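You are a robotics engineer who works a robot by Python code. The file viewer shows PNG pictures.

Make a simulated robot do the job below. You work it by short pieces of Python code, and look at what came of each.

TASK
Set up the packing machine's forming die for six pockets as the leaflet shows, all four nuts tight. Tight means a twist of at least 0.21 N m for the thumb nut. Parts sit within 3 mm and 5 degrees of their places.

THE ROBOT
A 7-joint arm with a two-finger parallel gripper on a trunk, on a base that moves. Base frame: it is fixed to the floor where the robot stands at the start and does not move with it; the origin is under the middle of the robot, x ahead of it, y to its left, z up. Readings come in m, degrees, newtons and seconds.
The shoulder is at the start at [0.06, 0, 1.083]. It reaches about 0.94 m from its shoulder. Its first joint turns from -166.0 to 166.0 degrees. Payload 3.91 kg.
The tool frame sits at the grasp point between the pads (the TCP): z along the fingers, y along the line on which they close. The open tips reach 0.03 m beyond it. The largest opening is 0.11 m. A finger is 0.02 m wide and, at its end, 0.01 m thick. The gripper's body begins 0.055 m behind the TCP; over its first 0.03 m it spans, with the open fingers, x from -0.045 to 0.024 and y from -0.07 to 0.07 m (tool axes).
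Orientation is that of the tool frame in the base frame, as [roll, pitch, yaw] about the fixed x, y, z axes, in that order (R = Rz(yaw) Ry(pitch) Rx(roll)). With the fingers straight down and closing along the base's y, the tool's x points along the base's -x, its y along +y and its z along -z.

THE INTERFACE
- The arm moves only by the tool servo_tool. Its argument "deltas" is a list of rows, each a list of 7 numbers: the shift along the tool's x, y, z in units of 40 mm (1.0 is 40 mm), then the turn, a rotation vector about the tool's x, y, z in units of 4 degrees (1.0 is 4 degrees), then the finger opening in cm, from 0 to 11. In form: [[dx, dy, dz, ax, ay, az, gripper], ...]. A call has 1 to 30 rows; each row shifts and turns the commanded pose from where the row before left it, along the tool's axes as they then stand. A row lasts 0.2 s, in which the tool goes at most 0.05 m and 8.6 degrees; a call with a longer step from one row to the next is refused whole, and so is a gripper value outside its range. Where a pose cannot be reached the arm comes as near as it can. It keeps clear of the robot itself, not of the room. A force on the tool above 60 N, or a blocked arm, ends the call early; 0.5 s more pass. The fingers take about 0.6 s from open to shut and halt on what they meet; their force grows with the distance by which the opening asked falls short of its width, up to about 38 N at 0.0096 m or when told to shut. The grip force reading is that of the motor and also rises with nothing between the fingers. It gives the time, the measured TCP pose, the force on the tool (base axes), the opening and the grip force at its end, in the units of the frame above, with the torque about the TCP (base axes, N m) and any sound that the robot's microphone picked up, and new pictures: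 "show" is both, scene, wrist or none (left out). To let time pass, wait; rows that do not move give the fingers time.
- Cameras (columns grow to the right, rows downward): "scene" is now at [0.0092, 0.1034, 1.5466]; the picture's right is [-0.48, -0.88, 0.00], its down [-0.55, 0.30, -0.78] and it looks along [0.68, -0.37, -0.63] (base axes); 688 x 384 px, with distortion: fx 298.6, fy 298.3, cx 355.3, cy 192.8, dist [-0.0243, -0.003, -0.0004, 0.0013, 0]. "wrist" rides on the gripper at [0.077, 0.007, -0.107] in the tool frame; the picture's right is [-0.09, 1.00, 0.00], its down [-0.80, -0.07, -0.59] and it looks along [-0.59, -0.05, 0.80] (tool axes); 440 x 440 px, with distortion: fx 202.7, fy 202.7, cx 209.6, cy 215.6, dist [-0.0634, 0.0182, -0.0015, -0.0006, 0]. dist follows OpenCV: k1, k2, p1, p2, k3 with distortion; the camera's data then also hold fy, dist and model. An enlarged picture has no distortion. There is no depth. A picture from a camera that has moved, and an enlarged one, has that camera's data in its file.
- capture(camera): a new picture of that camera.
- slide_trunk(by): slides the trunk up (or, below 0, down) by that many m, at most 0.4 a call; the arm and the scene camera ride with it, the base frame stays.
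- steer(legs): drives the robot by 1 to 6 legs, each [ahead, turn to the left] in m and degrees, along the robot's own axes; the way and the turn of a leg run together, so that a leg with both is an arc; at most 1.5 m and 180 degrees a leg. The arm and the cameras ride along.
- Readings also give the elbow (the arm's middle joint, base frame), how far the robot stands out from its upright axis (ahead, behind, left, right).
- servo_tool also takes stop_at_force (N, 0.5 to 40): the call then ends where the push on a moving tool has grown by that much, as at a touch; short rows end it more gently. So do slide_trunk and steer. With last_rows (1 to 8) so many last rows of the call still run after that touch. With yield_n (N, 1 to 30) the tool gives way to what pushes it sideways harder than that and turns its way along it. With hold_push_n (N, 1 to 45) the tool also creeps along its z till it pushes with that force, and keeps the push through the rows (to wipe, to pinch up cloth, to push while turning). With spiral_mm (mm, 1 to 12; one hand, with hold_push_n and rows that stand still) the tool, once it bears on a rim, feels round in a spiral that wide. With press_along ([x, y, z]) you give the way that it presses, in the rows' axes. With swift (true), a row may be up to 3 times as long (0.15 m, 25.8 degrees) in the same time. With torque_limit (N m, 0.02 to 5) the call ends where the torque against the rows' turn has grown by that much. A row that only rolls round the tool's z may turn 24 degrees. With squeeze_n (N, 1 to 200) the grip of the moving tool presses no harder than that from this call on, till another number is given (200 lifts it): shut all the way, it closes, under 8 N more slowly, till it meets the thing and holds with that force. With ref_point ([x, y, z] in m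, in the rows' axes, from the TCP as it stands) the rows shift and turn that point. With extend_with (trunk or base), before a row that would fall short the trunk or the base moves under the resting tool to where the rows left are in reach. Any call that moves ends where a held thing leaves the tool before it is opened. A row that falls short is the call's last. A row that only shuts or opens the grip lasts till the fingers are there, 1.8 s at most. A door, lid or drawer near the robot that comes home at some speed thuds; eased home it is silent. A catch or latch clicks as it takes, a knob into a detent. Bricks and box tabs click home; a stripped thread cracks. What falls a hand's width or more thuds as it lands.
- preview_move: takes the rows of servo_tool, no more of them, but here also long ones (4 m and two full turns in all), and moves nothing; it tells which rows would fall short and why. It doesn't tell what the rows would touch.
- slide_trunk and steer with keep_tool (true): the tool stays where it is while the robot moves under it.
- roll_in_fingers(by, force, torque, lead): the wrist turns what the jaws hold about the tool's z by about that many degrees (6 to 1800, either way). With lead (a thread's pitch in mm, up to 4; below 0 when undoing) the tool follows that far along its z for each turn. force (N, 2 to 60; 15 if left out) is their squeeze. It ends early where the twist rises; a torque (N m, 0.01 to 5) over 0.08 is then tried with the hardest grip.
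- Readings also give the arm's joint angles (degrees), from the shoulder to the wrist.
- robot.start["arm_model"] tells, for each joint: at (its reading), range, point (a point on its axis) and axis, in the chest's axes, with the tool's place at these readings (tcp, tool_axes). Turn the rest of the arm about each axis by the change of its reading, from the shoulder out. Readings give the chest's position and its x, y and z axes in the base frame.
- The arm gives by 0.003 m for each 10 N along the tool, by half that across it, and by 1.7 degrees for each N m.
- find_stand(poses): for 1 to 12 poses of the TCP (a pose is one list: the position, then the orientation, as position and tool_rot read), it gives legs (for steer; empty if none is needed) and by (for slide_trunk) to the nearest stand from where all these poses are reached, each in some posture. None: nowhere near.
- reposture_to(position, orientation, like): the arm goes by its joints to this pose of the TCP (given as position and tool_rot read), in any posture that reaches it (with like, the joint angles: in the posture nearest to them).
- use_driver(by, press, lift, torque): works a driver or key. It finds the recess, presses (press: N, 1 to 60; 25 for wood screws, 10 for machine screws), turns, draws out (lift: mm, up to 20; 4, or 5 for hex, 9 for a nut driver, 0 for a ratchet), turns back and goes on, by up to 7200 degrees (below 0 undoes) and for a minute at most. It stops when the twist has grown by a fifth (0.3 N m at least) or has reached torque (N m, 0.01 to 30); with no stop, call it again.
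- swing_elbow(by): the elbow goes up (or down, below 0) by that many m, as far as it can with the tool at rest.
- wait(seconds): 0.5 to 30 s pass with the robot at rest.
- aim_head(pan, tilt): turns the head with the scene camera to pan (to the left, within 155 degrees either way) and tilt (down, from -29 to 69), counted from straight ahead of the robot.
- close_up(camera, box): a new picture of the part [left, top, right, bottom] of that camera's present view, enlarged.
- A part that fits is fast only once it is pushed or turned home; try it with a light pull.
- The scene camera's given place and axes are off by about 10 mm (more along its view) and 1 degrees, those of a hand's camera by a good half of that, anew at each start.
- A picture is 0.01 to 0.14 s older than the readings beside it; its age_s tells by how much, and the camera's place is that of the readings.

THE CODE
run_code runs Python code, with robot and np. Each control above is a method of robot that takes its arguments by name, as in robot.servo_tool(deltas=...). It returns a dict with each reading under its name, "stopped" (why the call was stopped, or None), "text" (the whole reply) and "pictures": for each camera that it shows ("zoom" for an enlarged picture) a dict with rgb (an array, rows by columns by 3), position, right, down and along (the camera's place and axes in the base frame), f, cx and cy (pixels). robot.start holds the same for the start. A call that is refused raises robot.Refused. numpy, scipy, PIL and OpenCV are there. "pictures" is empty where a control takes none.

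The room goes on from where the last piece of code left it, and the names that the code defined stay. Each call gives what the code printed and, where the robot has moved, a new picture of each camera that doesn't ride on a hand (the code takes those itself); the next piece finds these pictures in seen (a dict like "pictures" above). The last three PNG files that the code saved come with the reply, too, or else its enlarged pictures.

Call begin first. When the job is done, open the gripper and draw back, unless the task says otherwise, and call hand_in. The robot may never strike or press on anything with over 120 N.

Request:
begin()

```text
The code runs in /workdir/runs/start0.
t: 0.0
position: [0.0621, -0.4213, 1.1833]
tool_rot: [-180.0, 0.1, 180.0]
contact_force: [0.0, 0.0, -1.0]
torque: [0.01, -0.02, 0.01]
opening: 0.1101
finger_force: 0.1
joint angles: [27.8, 15.0, -73.1, 101.8, 14.9, 74.2, -104.5]
elbow: [0.1375, -0.082, 1.4479]
trunk travel left (down, up): [-0.528, 0.082]
robot x, y, heading: [-0.0022, 0.0019, -0.0]
stands out: [0.25, 0.25, 0.258, 0.491]
chest position: [0.0003, 0.0001, 1.0824]
chest axes: [[1.0, 0.0, 0.0], [0.0, 1.0, 0.0], [0.0, 0.0, 1.0]]
head pan, tilt: [-28.5, 38.8]
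at 0 s; pictures: scene
```

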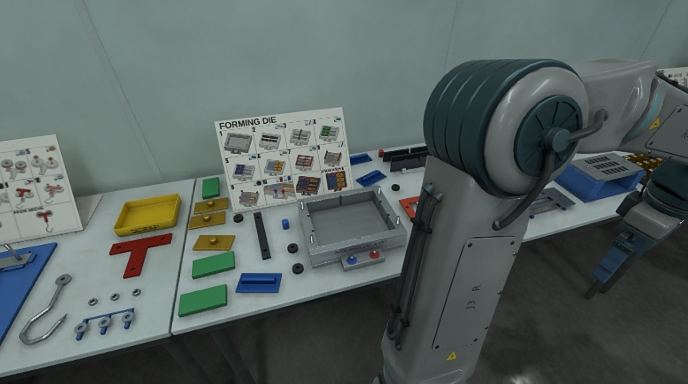

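```python
import json
print(robot.start.keys())
print(robot.start['arm_model'])
print({k:v for k,v in robot.start['pictures']['scene'].items() if k!='rgb'})
from PIL import Image
def save(p,name): Image.fromarray(p['rgb'] if isinstance(p,dict) else p).save(name)
r=robot.close_up(camera='scene',box=[205,100,365,215]); save(r['pictures']['zoom'],'a.png')
print(r['text'])
print(r['pictures']['zoom']['rgb'].shape)
r=robot.close_up(camera='scene',box=[165,165,315,325]); save(r['pictures']['zoom'],'b.png')
r=robot.close_up(camera='scene',box=[285,135,445,285]); save(r['pictures']['zoom'],'c.png')
```

```text
dict_keys(['stopped', 'text', 't', 'position', 'tool_rot', 'contact_force', 'torque', 'opening', 'finger_force', 'joint angles', 'elbow', 'trunk travel left (down, up)', 'robot x, y, heading', 'stands out', 'chest position', 'chest axes', 'head pan, tilt', 'pictures', 'arm_model'])
{'at': [27.82, 14.98, -73.08, 101.81, 14.89, 74.25, -104.47], 'range': [[-164.0, 164.0], [-84.0, 118.0], [-147.0, 147.0], [2.0, 147.0], [-164.0, 164.0], [-115.0, 115.0], [-172.0, 172.0]], 'point': [[0.06, 0.0, -0.1599], [0.06, 0.0001, 0.0001], [0.0861, -0.0137, 0.1102], [0.1394, -0.0827, 0.3643], [0.1194, -0.1991, 0.3691], [0.0622, -0.4209, 0.3045], [0.0622, -0.4209, 0.2345]], 'axis': [[0.0, 0.0, -1.0], [0.4666, 0.8844, 0.0], [0.2286, -0.1206, 0.966], [0.9532, -0.1738, -0.2473], [-0.2403, -0.932, -0.2713], [0.9683, -0.2497, 0.0001], [0.0001, -0.0002, -1.0]], 'slides': [False, False, False, False, False, False, False], 'tcp': [0.0622, -0.421, 0.0995], 'tool_axes': [[-1.0, -0.0001, -0.0001], [-0.0001, 1.0, -0.0002], [0.0001, -0.0002, -1.0]]}
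{'position': array([0.0092, 0.1034, 1.5466]), 'right': array([-0.4774, -0.8787,  0.    ]), 'down': array([-0.5511,  0.2995, -0.7788]), 'along': array([ 0.6844, -0.3718, -0.6272]), 'f': 298.6, 'cx': 355.3, 'cy': 192.8, 'fy': 298.3, 'dist': array([-0.0243, -0.003 , -0.0004,  0.0013,  0.    ]), 'model': 'radial', 'age_s': 0.081}
3.29 times; it has an f, cx and cy of its own
(382, 688, 3)
at 0 s; pictures: a.png, b.png, c.png
```

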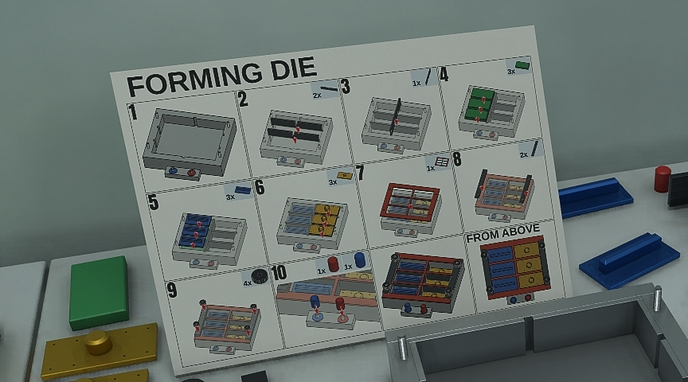

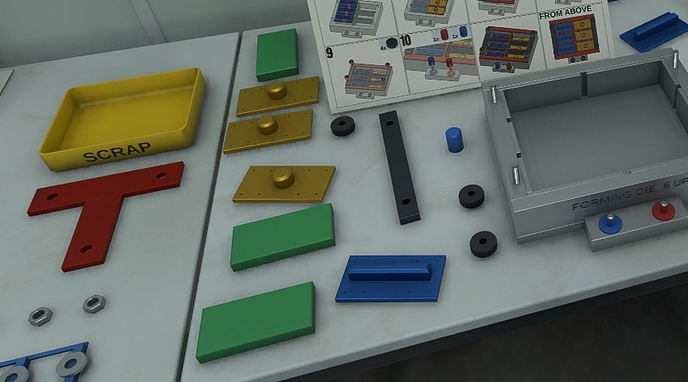

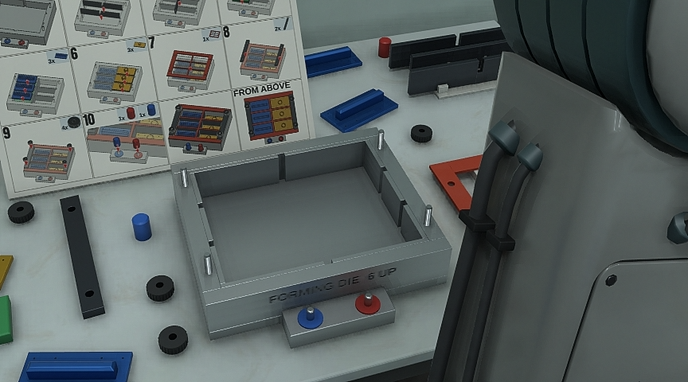

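```python
r=robot.close_up(camera='scene',box=[215,115,295,160]); save(r['pictures']['zoom'],'a.png');print(r['text'])
r=robot.close_up(camera='scene',box=[275,108,355,153]); save(r['pictures']['zoom'],'b.png')
r=robot.close_up(camera='scene',box=[220,150,300,212]); save(r['pictures']['zoom'],'c.png')
```

```text
8.39 times; it has an f, cx and cy of its own
at 0 s; pictures: a.png, b.png, c.png
```

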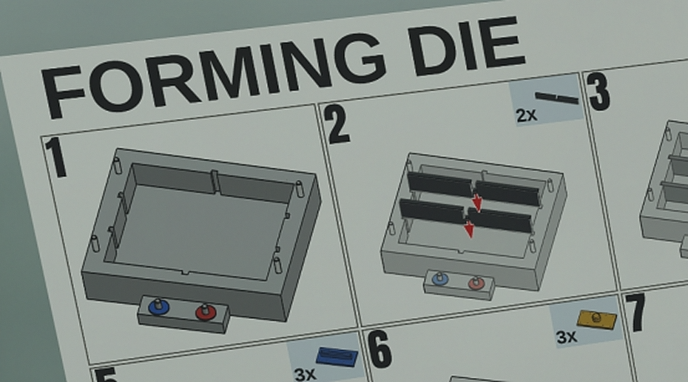

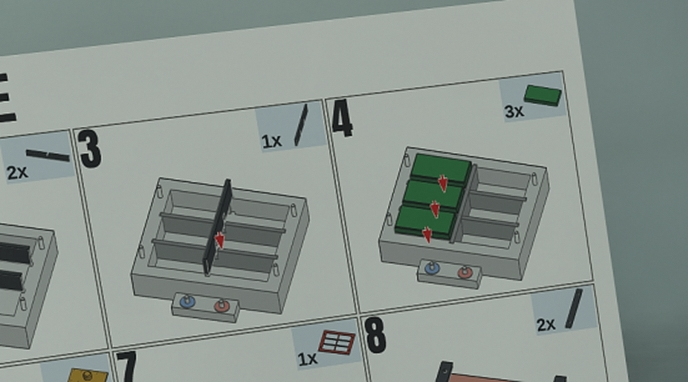

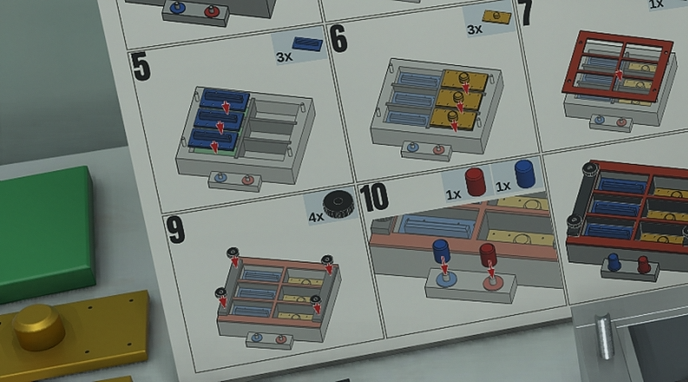

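```python
r=robot.close_up(camera='scene',box=[280,138,360,200]); save(r['pictures']['zoom'],'a.png');print(r['text'])
r=robot.capture(camera='wrist'); save(r['pictures']['wrist'],'b.png');print(r['text'])
print({k:v for k,v in r['pictures']['wrist'].items() if k!='rgb'})
r=robot.close_up(camera='scene',box=[340,130,440,230]); save(r['pictures']['zoom'],'c.png')
```

```text
6.15 times; it has an f, cx and cy of its own
taken
{'position': array([-0.0142, -0.4153,  1.2887]), 'right': array([8.680e-02, 9.962e-01, 2.000e-04]), 'down': array([ 0.8004, -0.0699,  0.5953]), 'along': array([ 0.5931, -0.0515, -0.8035]), 'f': 202.7, 'cx': 209.6, 'cy': 215.6, 'fy': 202.7, 'dist': array([-0.0634,  0.0182, -0.0015, -0.0006,  0.    ]), 'model': 'radial', 'age_s': 0.061}
at 0 s; pictures: a.png, b.png, c.png
```

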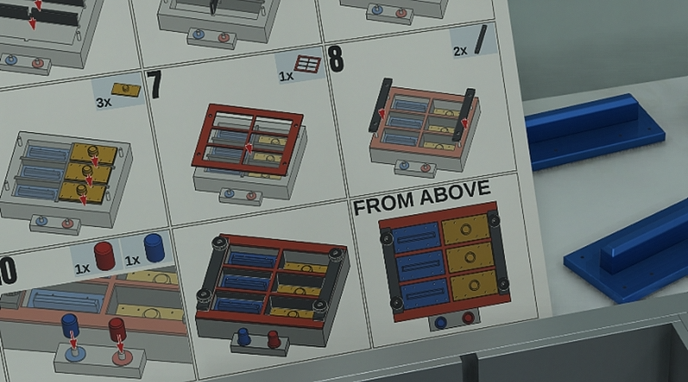

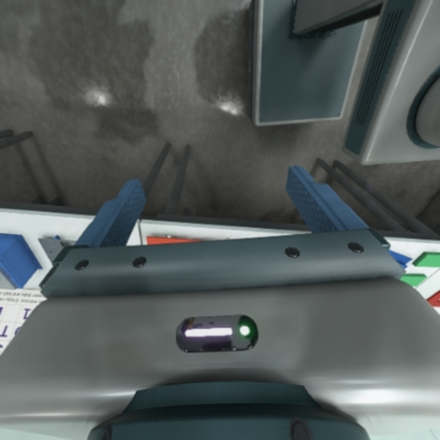

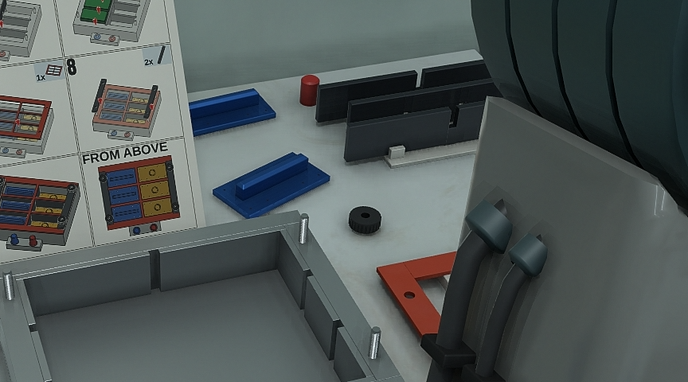

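```python
import cv2, time
from scipy.spatial.transform import Rotation as Rot
np.set_printoptions(precision=4,suppress=True,linewidth=150)
def ray(p,uv):
    uv=np.array(uv,float).reshape(-1,2)
    K=np.array([[p['f'],0,p['cx']],[0,p.get('fy',p['f']),p['cy']],[0,0,1]])
    d=p.get('dist',None)
    n=cv2.undistortPoints(uv.reshape(-1,1,2),K,None if d is None else np.array(d,float)).reshape(-1,2)
    v=n[:,:1]*np.array(p['right'])+n[:,1:]*np.array(p['down'])+np.array(p['along'])
    return v/np.linalg.norm(v,axis=1,keepdims=True)
def onz(p,uv,z):
    v=ray(p,uv); o=np.array(p['position'])
    return o+v*((z-o[2])/v[:,2:3])
def proj(p,X):
    X=np.array(X,float).reshape(-1,3)-np.array(p['position'])
    M=np.array([p['right'],p['down'],p['along']])
    c=X@M.T
    K=np.array([[p['f'],0,p['cx']],[0,p.get('fy',p['f']),p['cy']],[0,0,1]])
    d=p.get('dist',None)
    return cv2.projectPoints(c,np.zeros(3),np.zeros(3),K,None if d is None else np.array(d,float))[0].reshape(-1,2)
def tri(obs):
    A=np.zeros((3,3));b=np.zeros(3)
    for p,uv in obs:
        v=ray(p,uv)[0];M=np.eye(3)-np.outer(v,v);A+=M;b+=M@np.array(p['position'])
    X=np.linalg.solve(A,b)
    return X,[float(np.linalg.norm(np.cross(ray(p,uv)[0],X-np.array(p['position'])))) for p,uv in obs]
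S0=robot.start['pictures']['scene']; W0=robot.capture(camera='wrist')['pictures']['wrist']
for z in (0.7,0.8,0.85,0.9):
    print(z); print(onz(S0,[(172,335),(400,277),(311,267),(404,247),(210,188),(400,160),(203,300),(620,213)],z)[:,:2].tolist())
    print(onz(W0,[(145,222),(410,238),(20,210)],z))
```

```text
0.7
[[0.6116090484654758, 0.3761761672669637], [0.46555228628174844, -0.31489820079876324], [0.6461121492363299, -0.06797385402816737], [0.5665803416677863, -0.4038862313978305], [1.2866244361975219, 0.17828739250355163], [1.062148725168607, -0.7349819259544325], [0.6884446936301126, 0.2811396407682354], [0.27635265597324343, -1.3190264414145227]]
[[ 0.4291 -0.6953  0.7   ]
 [ 0.6105  0.3692  0.7   ]
 [ 0.335  -1.1493  0.7   ]]
0.8
[[0.5404527705933431, 0.3439559726925527], [0.4116481655303016, -0.2654890110044372], [0.5708803810770657, -0.047731253741353355], [0.5007428337930182, -0.34396581663314457], [1.1357356532778995, 0.1694417283760355], [0.9377749092970492, -0.6359526410554917], [0.608212624928233, 0.2601451166992258], [0.24479670794900016, -1.1510100887787416]]
[[ 0.3538 -0.6477  0.8   ]
 [ 0.5043  0.2359  0.8   ]
 [ 0.2757 -1.0246  0.8   ]]
0.85
[[0.5048746316572768, 0.3278458754053472], [0.38469610515457825, -0.2407844161072743], [0.5332644969974337, -0.03760995359794635], [0.4678240798556342, -0.31400560925080173], [1.0602912618180884, 0.16501889631227742], [0.8755880013612705, -0.5864379986060213], [0.5680965905772932, 0.249647854664721], [0.22901873393687855, -1.067001912460851]]
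[[ 0.3162 -0.6239  0.85  ]
 [ 0.4513  0.1693  0.85  ]
 [ 0.2461 -0.9623  0.85  ]]
0.9
[[0.4692964927212103, 0.3117357781181417], [0.3577440447788548, -0.21607982121011132], [0.4956486129178017, -0.027488653454539366], [0.4349053259182501, -0.2840454018684587], [0.9848468703582772, 0.16059606424851935], [0.8134010934254915, -0.5369233561565508], [0.5279805562263534, 0.23915059263021615], [0.21324075992475688, -0.9829937361429603]]
[[ 0.2785 -0.6001  0.9   ]
 [ 0.3982  0.1027  0.9   ]
 [ 0.2164 -0.8999  0.9   ]]
at 0 s; pictures: none, as the robot has not moved
```

```python
ST={'r':robot.start,'grip':11.0}
def upd(r):
    ST['r']=r; return r
def P(): return np.array(ST['r']['position'],float)
def RR(): return Rot.from_euler('xyz',ST['r']['tool_rot'],degrees=True).as_matrix()
def Rdown(yaw=0,tilt=0,roll=0):
    # yaw 0: tool x along base -x ; tilt>0: fingers lean towards tool -x
    R=Rot.from_euler('z',yaw,degrees=True).as_matrix()@np.diag([-1.,1,-1])
    return R@Rot.from_euler('y',-tilt,degrees=True).as_matrix()@Rot.from_euler('x',roll,degrees=True).as_matrix()
def eul(R): return Rot.from_matrix(R).as_euler('xyz',degrees=True).tolist()
def mkrows(p0,R0,p1,R1,grip,step=0.04,astep=7.,ease=True):
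    d=np.array(p1,float)-p0; rv=Rot.from_matrix(R0.T@R1).as_rotvec()
    n=max(1,int(np.ceil(max(np.linalg.norm(d)/step,np.degrees(np.linalg.norm(rv))/astep))))
    w=np.ones(n)
    if ease and n>=2: w=np.r_[0.5,np.ones(n-1),0.5]
    w=w/w.sum()
    rows=[];R=R0.copy()
    for k in w:
        rows.append([*(R.T@d*k/0.04),*(np.degrees(rv*k)/4),grip]); R=R@Rot.from_rotvec(rv*k).as_matrix()
    return [[float(x) for x in r] for r in rows]
def brief(r=None):
    r=r or ST['r']
    print('t',r['t'],'p',r['position'],'rot',r['tool_rot'],'F',r['contact_force'],'T',r['torque'],'op',r['opening'],'ff',r['finger_force'],'stop',r['stopped'])
def goto(p=None,R=None,grip=None,step=0.04,astep=7.,show=None,quiet=False,**kw):
    p=P() if p is None else np.array(p,float); R=RR() if R is None else R
    if grip is not None: ST['grip']=grip
    rows=mkrows(P(),RR(),p,R,ST['grip'],step,astep)
    for i in range(0,len(rows),30):
        a=dict(kw)
        if show and i+30>=len(rows): a['show']=show
        r=upd(robot.servo_tool(deltas=rows[i:i+30],**a))
        if r['stopped']: break
    if not quiet or r['stopped']: brief(r)
    return r
def prev(p,R):
    rows=mkrows(P(),RR(),p,R,ST['grip'],0.08,15,False)[:30]
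    r=robot.preview_move(deltas=rows); print(r['text']); return r
prev([0.40,-0.50,1.20],Rdown(-11))
r=goto([0.40,-0.50,1.20],Rdown(-11),show='wrist'); print(r['text'])
save(r['pictures']['wrist'],'a.png')
```

```text
every row is in reach
t 2.5 p [0.4012, -0.5003, 1.1967] rot [179.8, -0.2, 169.1] F [-1.0, 0.2, -0.2] T [0.03, -0.04, 0.01] op 0.1101 ff 0.0 stop None
t: 2.5
position: [0.4012, -0.5003, 1.1967]
tool_rot: [179.8, -0.2, 169.1]
contact_force: [-1.0, 0.2, -0.2]
torque: [0.03, -0.04, 0.01]
opening: 0.1101
finger_force: 0.0
joint angles: [31.3, 45.2, -57.1, 53.9, 36.6, 96.3, -63.4]
elbow: [0.287, -0.1773, 1.3352]
joints allow a turn about the tool's z of: [240.0, -120.0]
trunk travel left (down, up): [-0.528, 0.082]
robot x, y, heading: [-0.0022, 0.0019, -0.0]
stands out: [0.45, 0.25, 0.258, 0.571]
chest position: [0.0005, 0.0, 1.0821]
chest axes: [[1.0, 0.0, -0.0002], [0.0, 1.0, 0.0001], [0.0002, -0.0001, 1.0]]
head pan, tilt: [-28.5, 38.8]
at 2 s; pictures: scene, a.png
```

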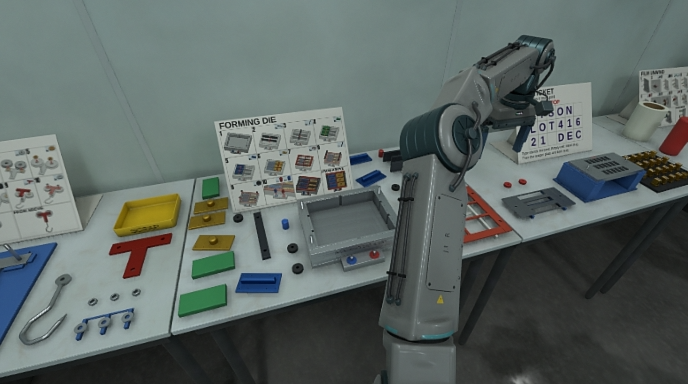

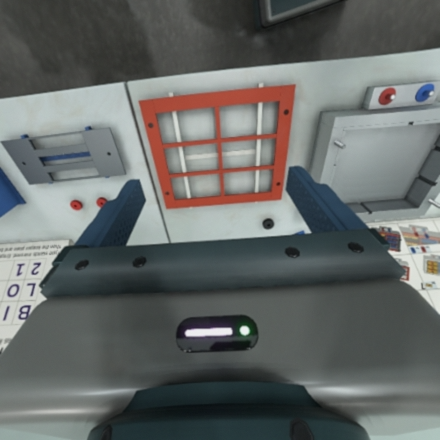

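```python
VIEWS={}
def snap(name,box=None,file=None):
    if box is None: p=robot.capture(camera='wrist')['pictures']['wrist']
    else: p=robot.close_up(camera='wrist',box=box)['pictures']['zoom']
    p=dict(p); p['tcp']=P(); p['R']=RR(); VIEWS[name]=p
    if file: save(p,file)
    return p
snap('w1')
p=snap('w1z',[100,40,330,270],'a.png'); print(p['rgb'].shape,{k:v for k,v in p.items() if k!='rgb'})
prev([0.62,-0.42,1.15],Rdown(-11,15))
r=goto([0.62,-0.42,1.15],Rdown(-11,15)); 
snap('w2',None,'b.png'); snap('w2z',[100,20,330,250],'c.png')
```

```text
(440, 440, 3) {'position': array([ 0.3286, -0.4788,  1.3043]), 'right': array([0.2741, 0.9617, 0.0049]), 'down': array([ 0.7768, -0.2244,  0.5884]), 'along': array([ 0.5669, -0.1575, -0.8086]), 'f': 369.7, 'cx': 208.9, 'cy': 336.7, 'age_s': 0.085, 'tcp': array([ 0.4012, -0.5003,  1.1967]), 'R': array([[-0.982 ,  0.1891, -0.0028],
       [ 0.1891,  0.982 ,  0.0041],
       [ 0.0035,  0.0035, -1.    ]])}
every row is in reach
t 4.5 p [0.6191, -0.4191, 1.1531] rot [-179.7, 15.1, 169.0] F [1.4, 0.1, 0.4] T [-0.01, -0.02, 0.01] op 0.1101 ff 0.0 stop None
at 5 s; pictures: scene, a.png, b.png, c.png
```

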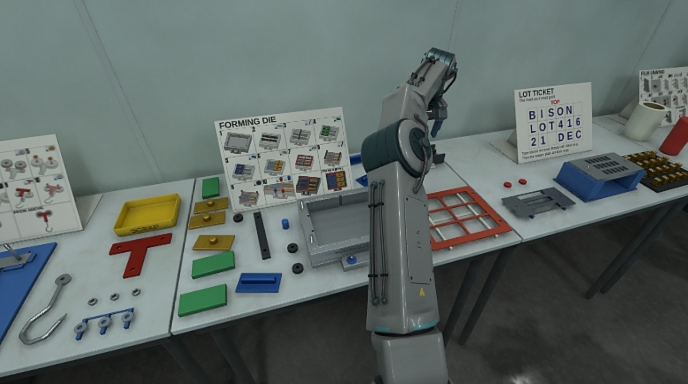

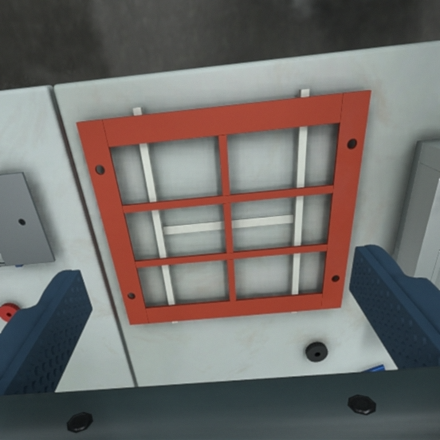

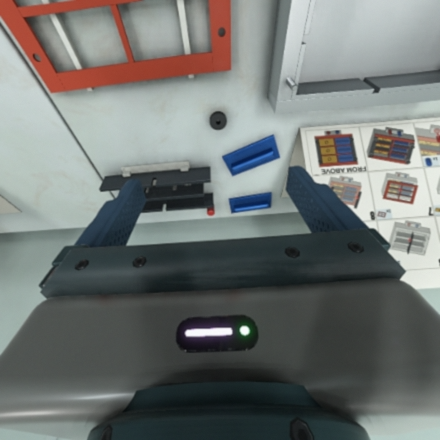

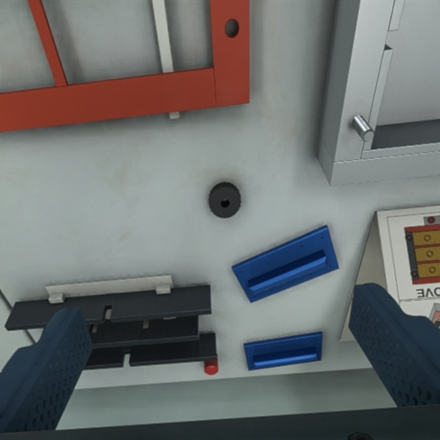

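```python
print(tri([(VIEWS['w1z'],(317,352)),(VIEWS['w2z'],(225,203))]))
print(tri([(VIEWS['w1z'],(341,307)),(VIEWS['w2z'],(249,103))]))
print(tri([(VIEWS['w1z'],(335,278)),(VIEWS['w2z'],(232,28))]))
print(tri([(VIEWS['w1z'],(317,352)),(VIEWS['w2z'],(225,203)),(S0,(395.5,186.5))]))
r=goto([0.68,-0.55,1.12],Rdown(-11,20)); 
snap('w3',None,'a.png'); snap('w3z',[130,60,310,240],'b.png')
```

```text
(array([ 0.6929, -0.4188,  0.8857]), [0.0014769399751141392, 0.0014769399751139918])
(array([ 0.6186, -0.3817,  0.894 ]), [0.0011437338041471047, 0.0011437338041470622])
(array([ 0.5738, -0.3852,  0.8936]), [0.0005047788019953115, 0.0005047788019952935])
(array([ 0.6817, -0.4204,  0.9   ]), [0.0019326774066415375, 0.004824480169265954, 0.003781129633107431])
t 5.6 p [0.6378, -0.4622, 1.1405] rot [-180.0, 16.5, 168.9] F [-0.2, -0.9, 0.0] T [0.0, -0.02, -0.02] op 0.1101 ff 0.1 stop None
at 6 s; pictures: scene, a.png, b.png
```

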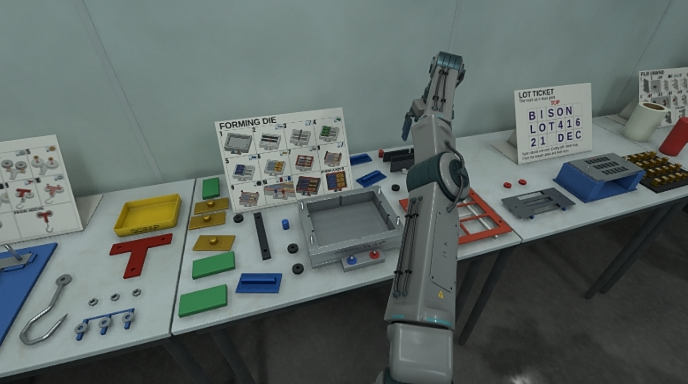

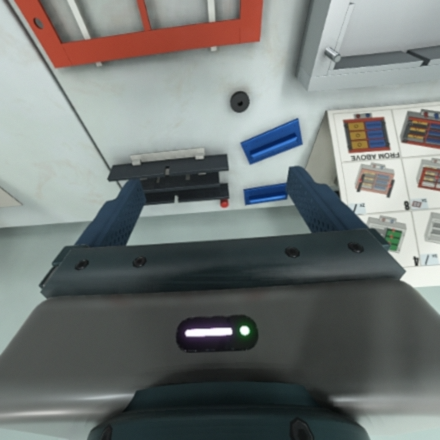

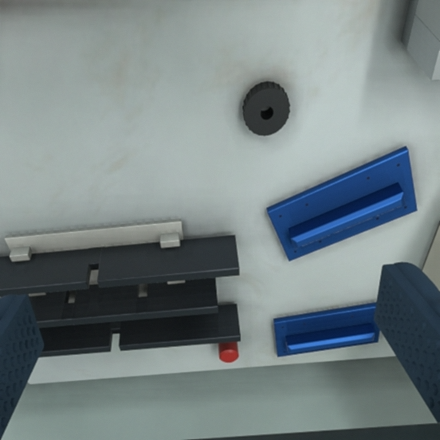

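```python
print(ST['r']['text'])
print(onz(VIEWS['w1z'],[(0,90),(439,42),(54,85)],0.875))
print(onz(S0,[(172,335),(400,277)],0.875))
r=goto([0.30,-0.45,1.18],Rdown(-11)); 
r=upd(robot.aim_head(pan=0,tilt=69)); save(r['pictures']['scene'],'a.png'); SD=r['pictures']['scene']; print({k:v for k,v in SD.items() if k!='rgb'})
r=goto([0.25,-0.45,1.18],Rdown(60)); snap('w4',None,'b.png')
```

```text
t: 5.6
position: [0.6378, -0.4622, 1.1405]
tool_rot: [-180.0, 16.5, 168.9]
contact_force: [-0.2, -0.9, 0.0]
torque: [0.0, -0.02, -0.02]
opening: 0.1101
finger_force: 0.1
joint angles: [36.5, 66.2, -48.8, 11.1, 55.0, 92.4, -32.7]
elbow: [0.3296, -0.2357, 1.2149]
out of reach, approached as far as the arm can: row 2 (row 2: the arm is stretched; short by 0.008 m and 0.0 degrees)
joints allow a turn about the tool's z of: [200.0, -140.0]
trunk travel left (down, up): [-0.528, 0.082]
robot x, y, heading: [-0.0022, 0.0019, -0.0]
stands out: [0.668, 0.25, 0.258, 0.533]
chest position: [-0.0002, -0.0004, 1.0842]
chest axes: [[1.0, 0.0, -0.0001], [0.0, 1.0, 0.0005], [0.0001, -0.0005, 1.0]]
head pan, tilt: [-28.5, 38.8]
[[ 0.2907 -0.6753  0.875 ]
 [ 0.3684 -0.27    0.875 ]
 [ 0.3014 -0.6233  0.875 ]]
[[ 0.4871  0.3198  0.875 ]
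 [ 0.3712 -0.2284  0.875 ]]
t 8.2 p [0.2997, -0.4494, 1.1798] rot [179.9, 0.3, 169.0] F [-0.5, -0.2, 0.0] T [0.01, 0.01, -0.03] op 0.1101 ff 0.1 stop None
{'position': array([-0.0149,  0.1501,  1.5042]), 'right': array([ 0.0015, -1.    , -0.0001]), 'down': array([-0.9315, -0.0014, -0.3638]), 'along': array([ 0.3638,  0.0006, -0.9315]), 'f': 298.6, 'cx': 355.3, 'cy': 192.8, 'fy': 298.3, 'dist': array([-0.0243, -0.003 , -0.0004,  0.0013,  0.    ]), 'model': 'radial', 'age_s': 0.079}
t 12.4 p [0.2479, -0.4515, 1.1815] rot [-179.6, -0.4, -120.0] F [0.1, -0.1, 0.5] T [0.02, -0.04, 0.0] op 0.1101 ff 0.0 stop None
at 12 s; pictures: scene, a.png, b.png
```

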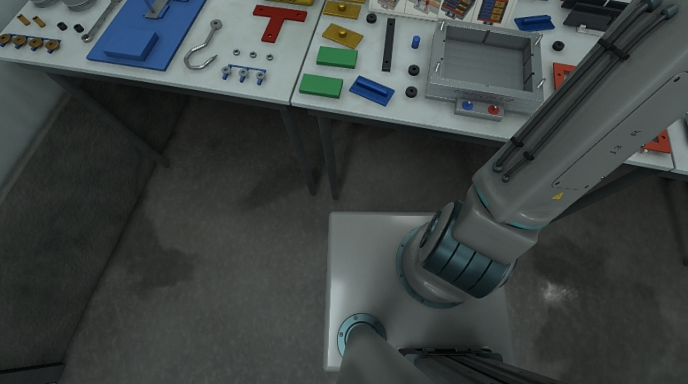

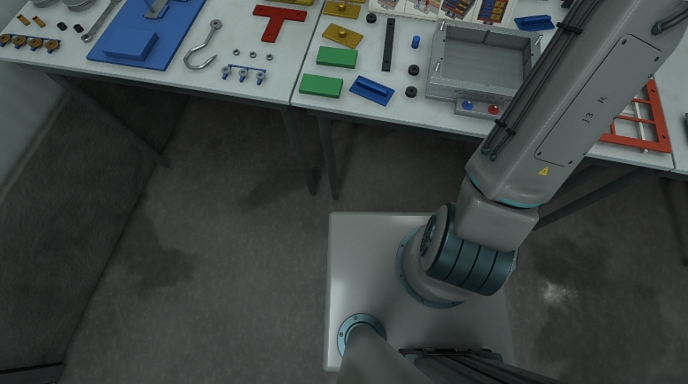

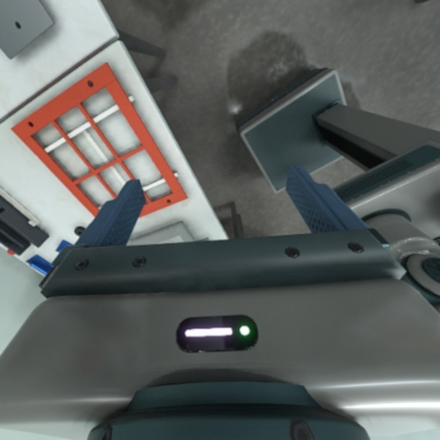

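```python
for z in (0.85,0.88,0.92): print(z,onz(SD,[(330,212),(430,213),(325,368)],z).tolist())
print(onz(SD,[(335,198),(313,195),(165,165)],0))
print(onz(SD,[(290,105),(490,140),(672,170)],0.875))
print(onz(SD,[(321,86),(372,91),(411,92),(414,70),(485,60),(370,18),(387,45)],0.885))
print(onz(S0,[(203,300),(258,283),(298,268),(293,247),(350,222),(238,217),(262,237),(211,187),(360,159),(371,178),(395,186)],0.885))
print(onz(VIEWS['w3z'],[(229,352),(330,330),(340,205),(100,260),(100,340)],0.9))
```

```text
0.85 [[0.19314574648777, 0.208537347130076, 0.85], [0.191038739145477, -0.020831599100833403, 0.85], [-0.12271264330456003, 0.20867950842668861, 0.85]]
0.88 [[0.1836052811948426, 0.20585755438488754, 0.88], [0.18159489601743617, -0.012993097154907068, 0.88], [-0.11776862114140381, 0.20599319651473408, 0.88]]
0.92 [[0.17088466080427273, 0.20228449739130294, 0.92], [0.16900310518004838, -0.002541761227005279, 0.92], [-0.11117659159052883, 0.20241144729879468, 0.92]]
[[0.5424 0.2601 0.    ]
 [0.5595 0.3794 0.    ]
 [0.7406 1.2343 0.    ]]
[[ 0.4727  0.3186  0.875 ]
 [ 0.3698 -0.178   0.875 ]
 [ 0.2905 -0.6105  0.875 ]]
[[ 0.525   0.2402  0.885 ]
 [ 0.5088  0.108   0.885 ]
 [ 0.5058  0.0077  0.885 ]
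 [ 0.579  -0.0053  0.885 ]
 [ 0.6158 -0.2016  0.885 ]
 [ 0.775   0.1088  0.885 ]
 [ 0.6686  0.0633  0.885 ]]
[[ 0.54    0.2423  0.885 ]
 [ 0.5247  0.1093  0.885 ]
 [ 0.5205  0.0016  0.885 ]
 [ 0.5975 -0.0113  0.885 ]
 [ 0.6101 -0.204   0.885 ]
 [ 0.8023  0.1032  0.885 ]
 [ 0.6789  0.0576  0.885 ]
 [ 1.012   0.1578  0.885 ]
 [ 0.9168 -0.4116  0.885 ]
 [ 0.7811 -0.3832  0.885 ]
 [ 0.6969 -0.4344  0.885 ]]
[[ 0.9129 -0.4969  0.9   ]
 [ 0.9103 -0.3938  0.9   ]
 [ 0.7705 -0.3788  0.9   ]
 [ 0.7649 -0.5741  0.9   ]
 [ 0.8559 -0.6163  0.9   ]]
at 12 s; pictures: none, as the robot has not moved
```

```python
r=goto([0.30,-0.30,1.22],Rdown(0))
r=upd(robot.steer(legs=[[0,-66],[0.122,0],[0,55]])); print(r['text'])
r=upd(robot.aim_head(pan=-15,tilt=55))
```

```text
t 14.9 p [0.301, -0.2998, 1.2194] rot [179.9, -0.2, -179.8] F [0.4, 1.0, -0.4] T [0.0, -0.01, 0.01] op 0.1101 ff 0.0 stop None
t: 21.3
position: [0.2881, -0.4623, 1.2192]
tool_rot: [180.0, -0.2, 169.3]
contact_force: [-0.2, -0.7, -0.1]
torque: [-0.02, 0.01, 0.02]
opening: 0.1101
finger_force: 0.1
joint angles: [-7.4, -0.9, -57.8, 103.0, -0.9, 77.8, -50.4]
elbow: [0.1207, -0.1576, 1.4649]
trunk travel left (down, up): [-0.529, 0.081]
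robot x, y, heading: [0.047, -0.1148, -10.9]
stands out: [0.356, 0.252, 0.258, 0.369]
chest position: [0.0495, -0.1107, 1.0835]
chest axes: [[0.9822, -0.1881, 0.0], [0.1881, 0.9822, 0.0], [0.0, 0.0, 1.0]]
head pan, tilt: [0.1, 68.7]
at 22 s; pictures: scene
```

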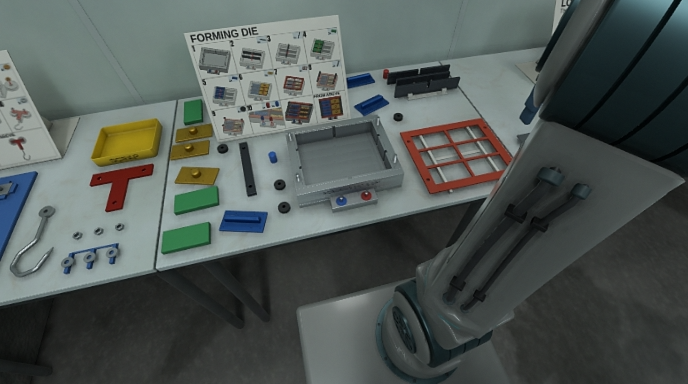

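```python
S1=seen['scene']
r=robot.close_up(camera='scene',box=[205,130,305,220]); save(r['pictures']['zoom'],'a.png')
r=robot.close_up(camera='scene',box=[340,50,480,128]); save(r['pictures']['zoom'],'b.png')
r=robot.close_up(camera='scene',box=[385,110,525,200]); save(r['pictures']['zoom'],'c.png')
```

```text
at 22 s; pictures: a.png, b.png, c.png
```

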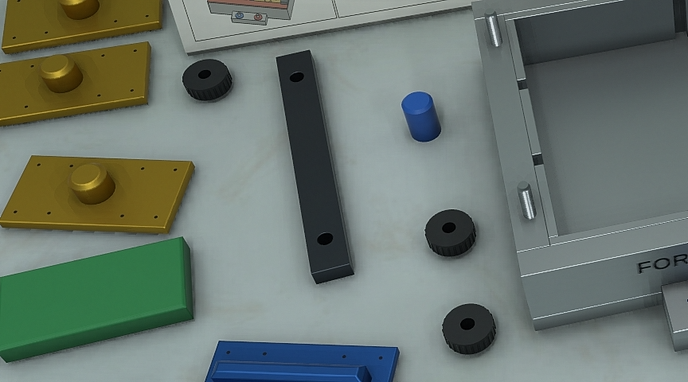

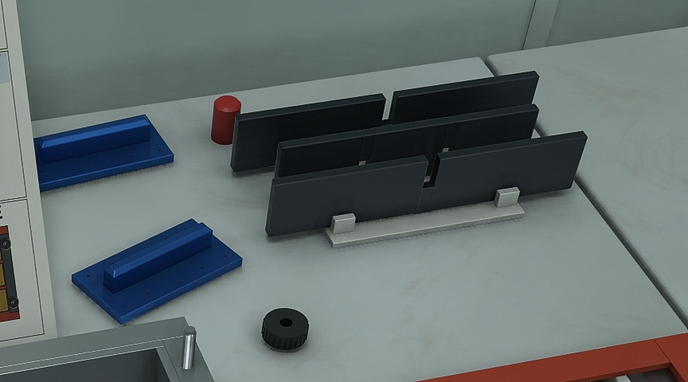

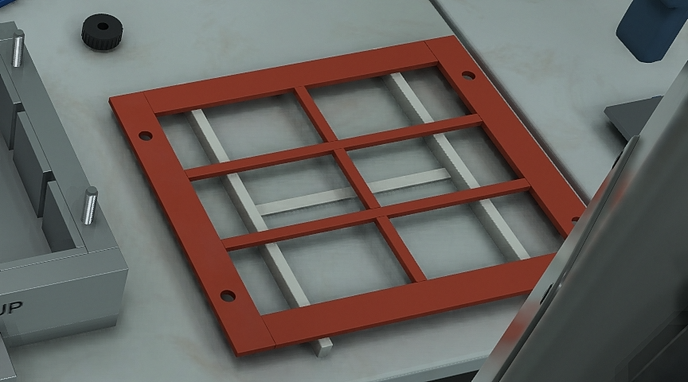

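```python
TY=-11.
RT=Rot.from_euler('z',TY,degrees=True).as_matrix()
def T(u,v,z): return RT@np.array([u,v,z],float)
def toT(X): return np.array(X,float)@RT
r=upd(robot.steer(legs=[[0.11,0]])); print(r['text'])
print(toT(r['chest position']))
prev(T(0.72,-0.36,1.25),Rdown(TY+25,15))
```

```text
t: 23.9
position: [0.3976, -0.4826, 1.2202]
tool_rot: [180.0, -0.2, 169.3]
contact_force: [0.0, -0.7, 0.5]
torque: [0.02, 0.02, 0.0]
opening: 0.1101
finger_force: 0.1
joint angles: [-7.3, -0.9, -57.8, 102.9, -0.8, 77.8, -50.4]
elbow: [0.2301, -0.177, 1.4602]
trunk travel left (down, up): [-0.529, 0.081]
robot x, y, heading: [0.1546, -0.1322, -10.7]
stands out: [0.356, 0.25, 0.258, 0.369]
chest position: [0.1577, -0.1329, 1.0837]
chest axes: [[0.9822, -0.1881, -0.0004], [0.1881, 0.9822, 0.0], [0.0004, -0.0001, 1.0]]
head pan, tilt: [-15.0, 55.0]
[ 0.1802 -0.1004  1.0837]
every row is in reach
at 24 s; pictures: scene
```

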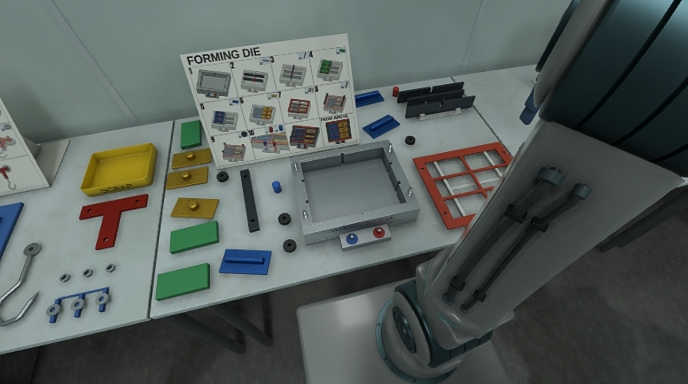

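```python
S2=seen['scene']
for a,b in [((215,122),(180,55)),((342,107),(346,33))]:
    X,e=tri([(S0,a),(S2,b)]); print(toT(X),e)
print(toT(onz(S2,[(216,172),(360,145),(400,82),(180,118)],0.875)))
r=goto(T(0.76,-0.36,1.24),Rdown(TY+35,15)); print(r['text'])
snap('w5',None,'a.png')
```

```text
[0.9356 0.2613 1.1394] [0.0015789154315268988, 0.0015789154315268463]
[ 0.9019 -0.1383  1.1509] [0.0003442602137336601, 0.00034426021373335967]
[[ 0.7887  0.2719  0.875 ]
 [ 0.7847 -0.1453  0.875 ]
 [ 1.0488 -0.3666  0.875 ]
 [ 1.0537  0.3886  0.875 ]]
t 26.2 p [0.6774, -0.4971, 1.2403] rot [-180.0, 15.1, -156.1] F [0.1, 0.3, 0.3] T [-0.01, -0.01, -0.03] op 0.1101 ff 0.0 stop None
t: 26.2
position: [0.6774, -0.4971, 1.2403]
tool_rot: [-180.0, 15.1, -156.1]
contact_force: [0.1, 0.3, 0.3]
torque: [-0.01, -0.01, -0.03]
opening: 0.1101
finger_force: 0.0
joint angles: [8.3, 31.6, -41.4, 63.5, 35.1, 88.9, -79.3]
elbow: [0.4205, -0.2398, 1.3936]
joints allow a turn about the tool's z of: [260.0, -100.0]
trunk travel left (down, up): [-0.529, 0.081]
robot x, y, heading: [0.1547, -0.1322, -10.7]
stands out: [0.629, 0.25, 0.258, 0.352]
chest position: [0.1573, -0.1328, 1.084]
chest axes: [[0.9822, -0.1881, 0.0001], [0.1881, 0.9822, 0.0], [-0.0001, 0.0, 1.0]]
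head pan, tilt: [-15.0, 55.0]
at 26 s; pictures: scene, a.png
```

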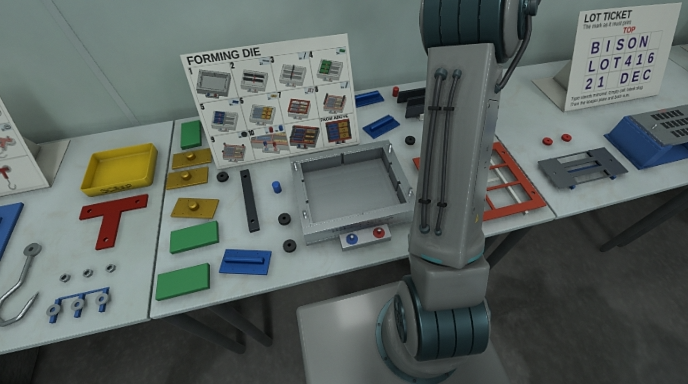

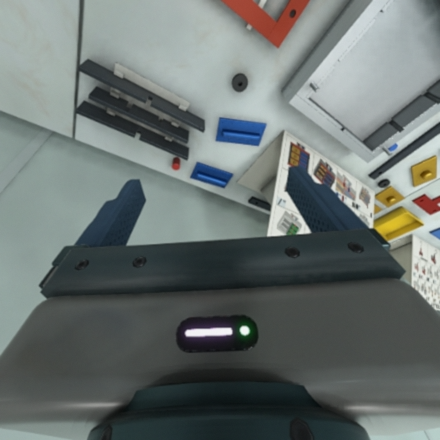

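```python
snap('w5z',[210,130,310,230],'a.png')
prev(T(0.93,-0.30,1.26),Rdown(TY+65,15))
prev(T(0.88,-0.30,1.26),Rdown(TY+65,15))
```

```text
would fall short: row 2, 3 (row 2: the arm is stretched; short by 0.024 m and 4.0 degrees; no clear posture reaches the last pose from here; it does with the base 0.2 m ahead and 0.0 to the left; with extend_with the robot looks for a place from which the rows are in reach)
would fall short: row 3 (row 3: the arm is stretched; short by 0.037 m and 8.0 degrees; no clear posture reaches the last pose from here; it does with the base 0.2 m ahead and 0.0 to the left; it does with the tool turned by [-17.0, -23.0, -8.0] degrees about the base axes; with extend_with the robot looks for a place from which the rows are in reach)
at 26 s; pictures: scene, a.png
```

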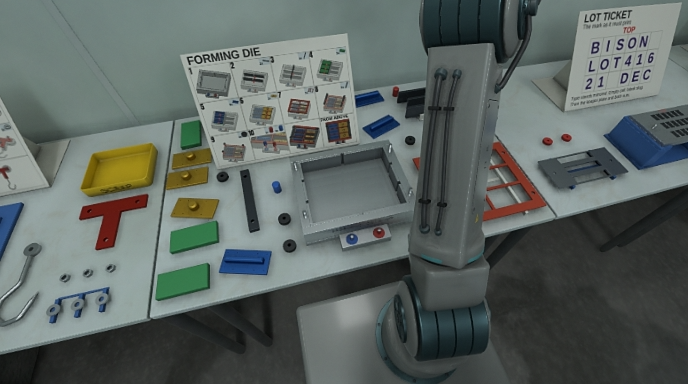

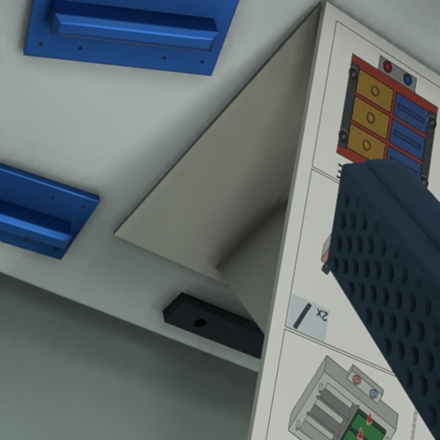

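```python
print(toT(onz(VIEWS['w5z'],[(163,320),(183,294),(200,323),(260,358),(115,233),(325,2),(0,272),(255,370)],0.88)))
def mosaic(name,box=(40,0,400,240),tile=120,file=None):
    tiles=[]
    x0,y0,x1,y1=box
    for y in np.arange(y0,y1,tile):
        for x in np.arange(x0,x1,tile):
            b=[max(0,int(x)-3),max(0,int(y)-3),min(440,int(x+tile)+3),min(440,int(y+tile)+3)]
            tiles.append(robot.close_up(camera='wrist',box=b)['pictures']['zoom'])
    f=min(t['f'] for t in tiles)
    lo=np.min([[(0-t['cx'])/t['f'],(0-t['cy'])/t['f']] for t in tiles],0); hi=np.max([[(t['rgb'].shape[1]-1-t['cx'])/t['f'],(t['rgb'].shape[0]-1-t['cy'])/t['f']] for t in tiles],0)
    W,H=((hi-lo)*f).astype(int); cx,cy=-lo*f
    acc=np.zeros((H,W,3),np.float32); wt=np.zeros((H,W),np.float32)
    for t in tiles:
        s=f/t['f']; M=np.array([[s,0,cx-s*t['cx']],[0,s,cy-s*t['cy']]])
        h,w=t['rgb'].shape[:2]
        ww=np.minimum.outer(np.minimum(np.arange(h),np.arange(h)[::-1]),np.minimum(np.arange(w),np.arange(w)[::-1])).clip(0,15).astype(np.float32)
        wv=cv2.warpAffine(ww,M,(int(W),int(H)))
        acc+=cv2.warpAffine(t['rgb'].astype(np.float32),M,(int(W),int(H)),flags=cv2.INTER_CUBIC,borderMode=cv2.BORDER_REPLICATE)*wv[...,None]; wt+=wv
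    p={k:tiles[0][k] for k in ('position','right','down','along')}
    p.update(f=f,cx=cx,cy=cy,rgb=(acc/np.maximum(wt,1e-6)[...,None]).clip(0,255).astype(np.uint8),tcp=P(),R=RR(),q=ST['r']['joint angles'])
    p['spread']=np.ptp([t['position'] for t in tiles],axis=0)
    VIEWS[name]=p
    if file: save(p,file)
    return p
r=goto(T(0.62,-0.15,1.2),Rdown(TY,10))
r=goto(T(0.62,-0.05,1.10),Rdown(TY,5))
t0=time.time(); p=mosaic('c0',file='a.png'); print(time.time()-t0,p['rgb'].shape,p['f'],p['spread'])
```

```text
[[ 1.0314 -0.0478  0.88  ]
 [ 1.0016 -0.0528  0.88  ]
 [ 1.0205 -0.0205  0.88  ]
 [ 1.0301  0.0505  0.88  ]
 [ 0.977  -0.1326  0.88  ]
 [ 0.788  -0.1312  0.88  ]
 [ 1.0467 -0.1828  0.88  ]
 [ 1.0437  0.0578  0.88  ]]
t 28.1 p [0.5778, -0.2667, 1.2012] rot [-179.8, 10.0, 169.2] F [0.9, 1.1, -0.4] T [0.0, -0.02, 0.01] op 0.1101 ff 0.0 stop None
t 29.7 p [0.6003, -0.167, 1.0997] rot [179.9, 5.0, 169.0] F [-0.4, 0.2, 0.4] T [0.01, 0.01, 0.0] op 0.1101 ff 0.1 stop None
5.025215148925781 (838, 1248, 3) 655.9 [0. 0. 0.]
at 30 s; pictures: scene, a.png
```

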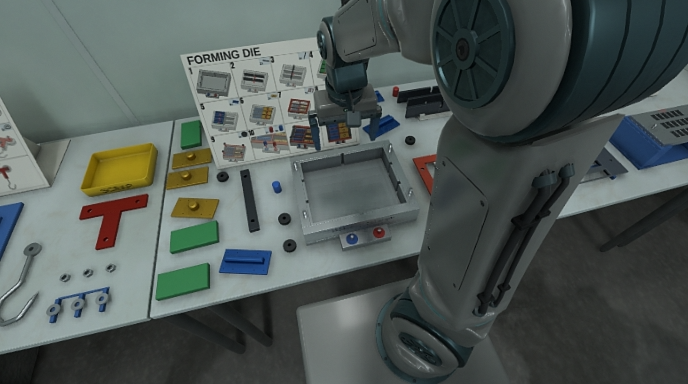

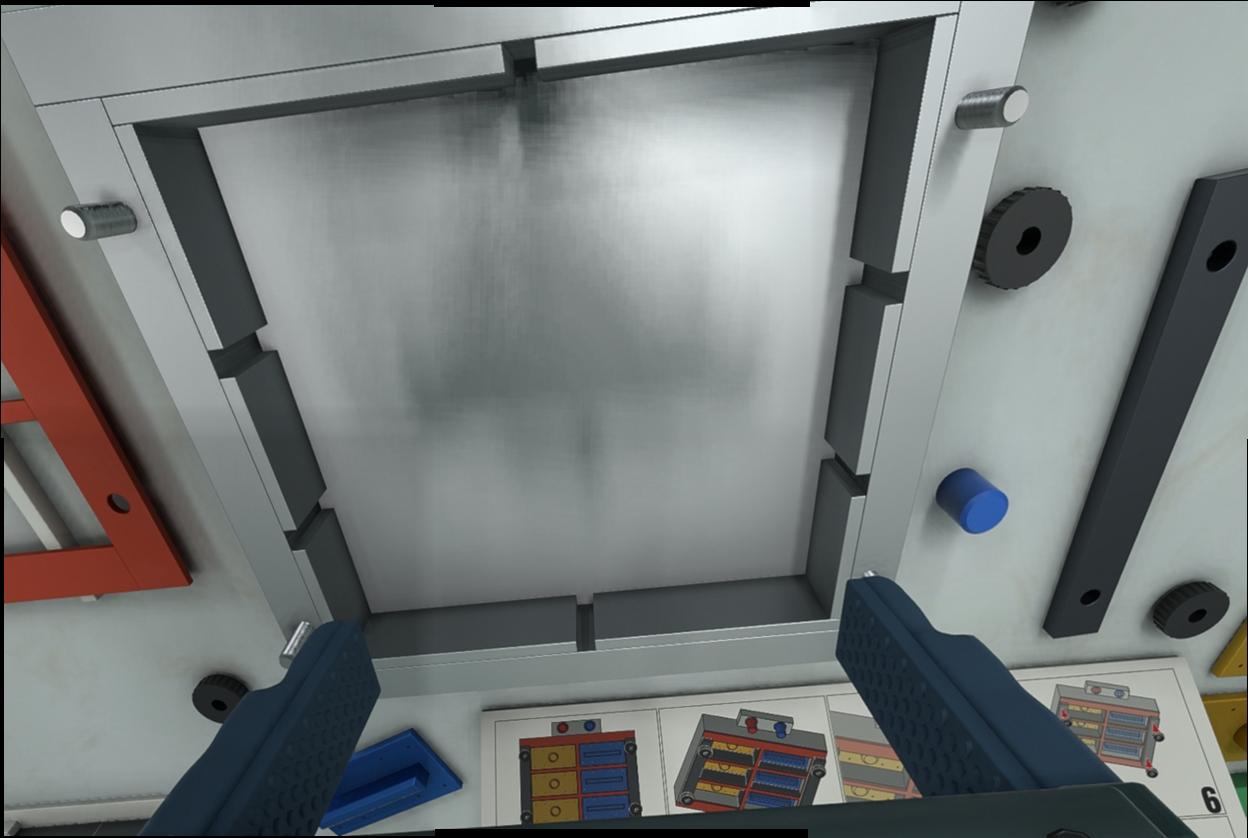

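```python
def view_at(name,target,yaw,tilt,z,file=None,box=(40,0,400,240),row=105):
    # place the camera so that target shows at (210,row)
    R=Rdown(yaw,tilt)
    d=R@(np.array([-0.593,-0.052,0.803])+np.array([-0.80,-0.07,-0.595])*(row-215.6)/202.7)
    off=R@np.array([0.077,0.007,-0.107])
    cz=z+off[2]; c=np.array(target)+d*(cz-target[2])/d[2]
    goto(c-off,R)
    if 'out of reach' in ST['r']['text']: print('SHORT')
    return mosaic(name,box=box,file=file)
DC=T(0.635,-0.085,0.92)
p=view_at('c1',DC,TY,0,1.16,'a.png')
p=view_at('c2',DC,TY+80,0,1.16,'b.png')
p=view_at('c3',DC,TY-80,0,1.16,'c.png')
```

```text
t 30.9 p [0.6357, -0.2138, 1.1599] rot [179.7, 0.1, 168.8] F [0.2, 0.1, 0.5] T [0.02, -0.02, 0.01] op 0.1101 ff 0.0 stop None
t 33.7 p [0.6201, -0.1796, 1.1595] rot [-180.0, 0.0, -110.8] F [0.2, -0.6, 0.0] T [0.04, -0.02, 0.0] op 0.1101 ff 0.1 stop None
t 38.9 p [0.6027, -0.2318, 1.1595] rot [-179.9, -0.1, 88.8] F [0.6, 0.1, 0.0] T [0.01, 0.0, -0.01] op 0.1101 ff 0.1 stop None
at 39 s; pictures: scene, a.png, b.png, c.png
```

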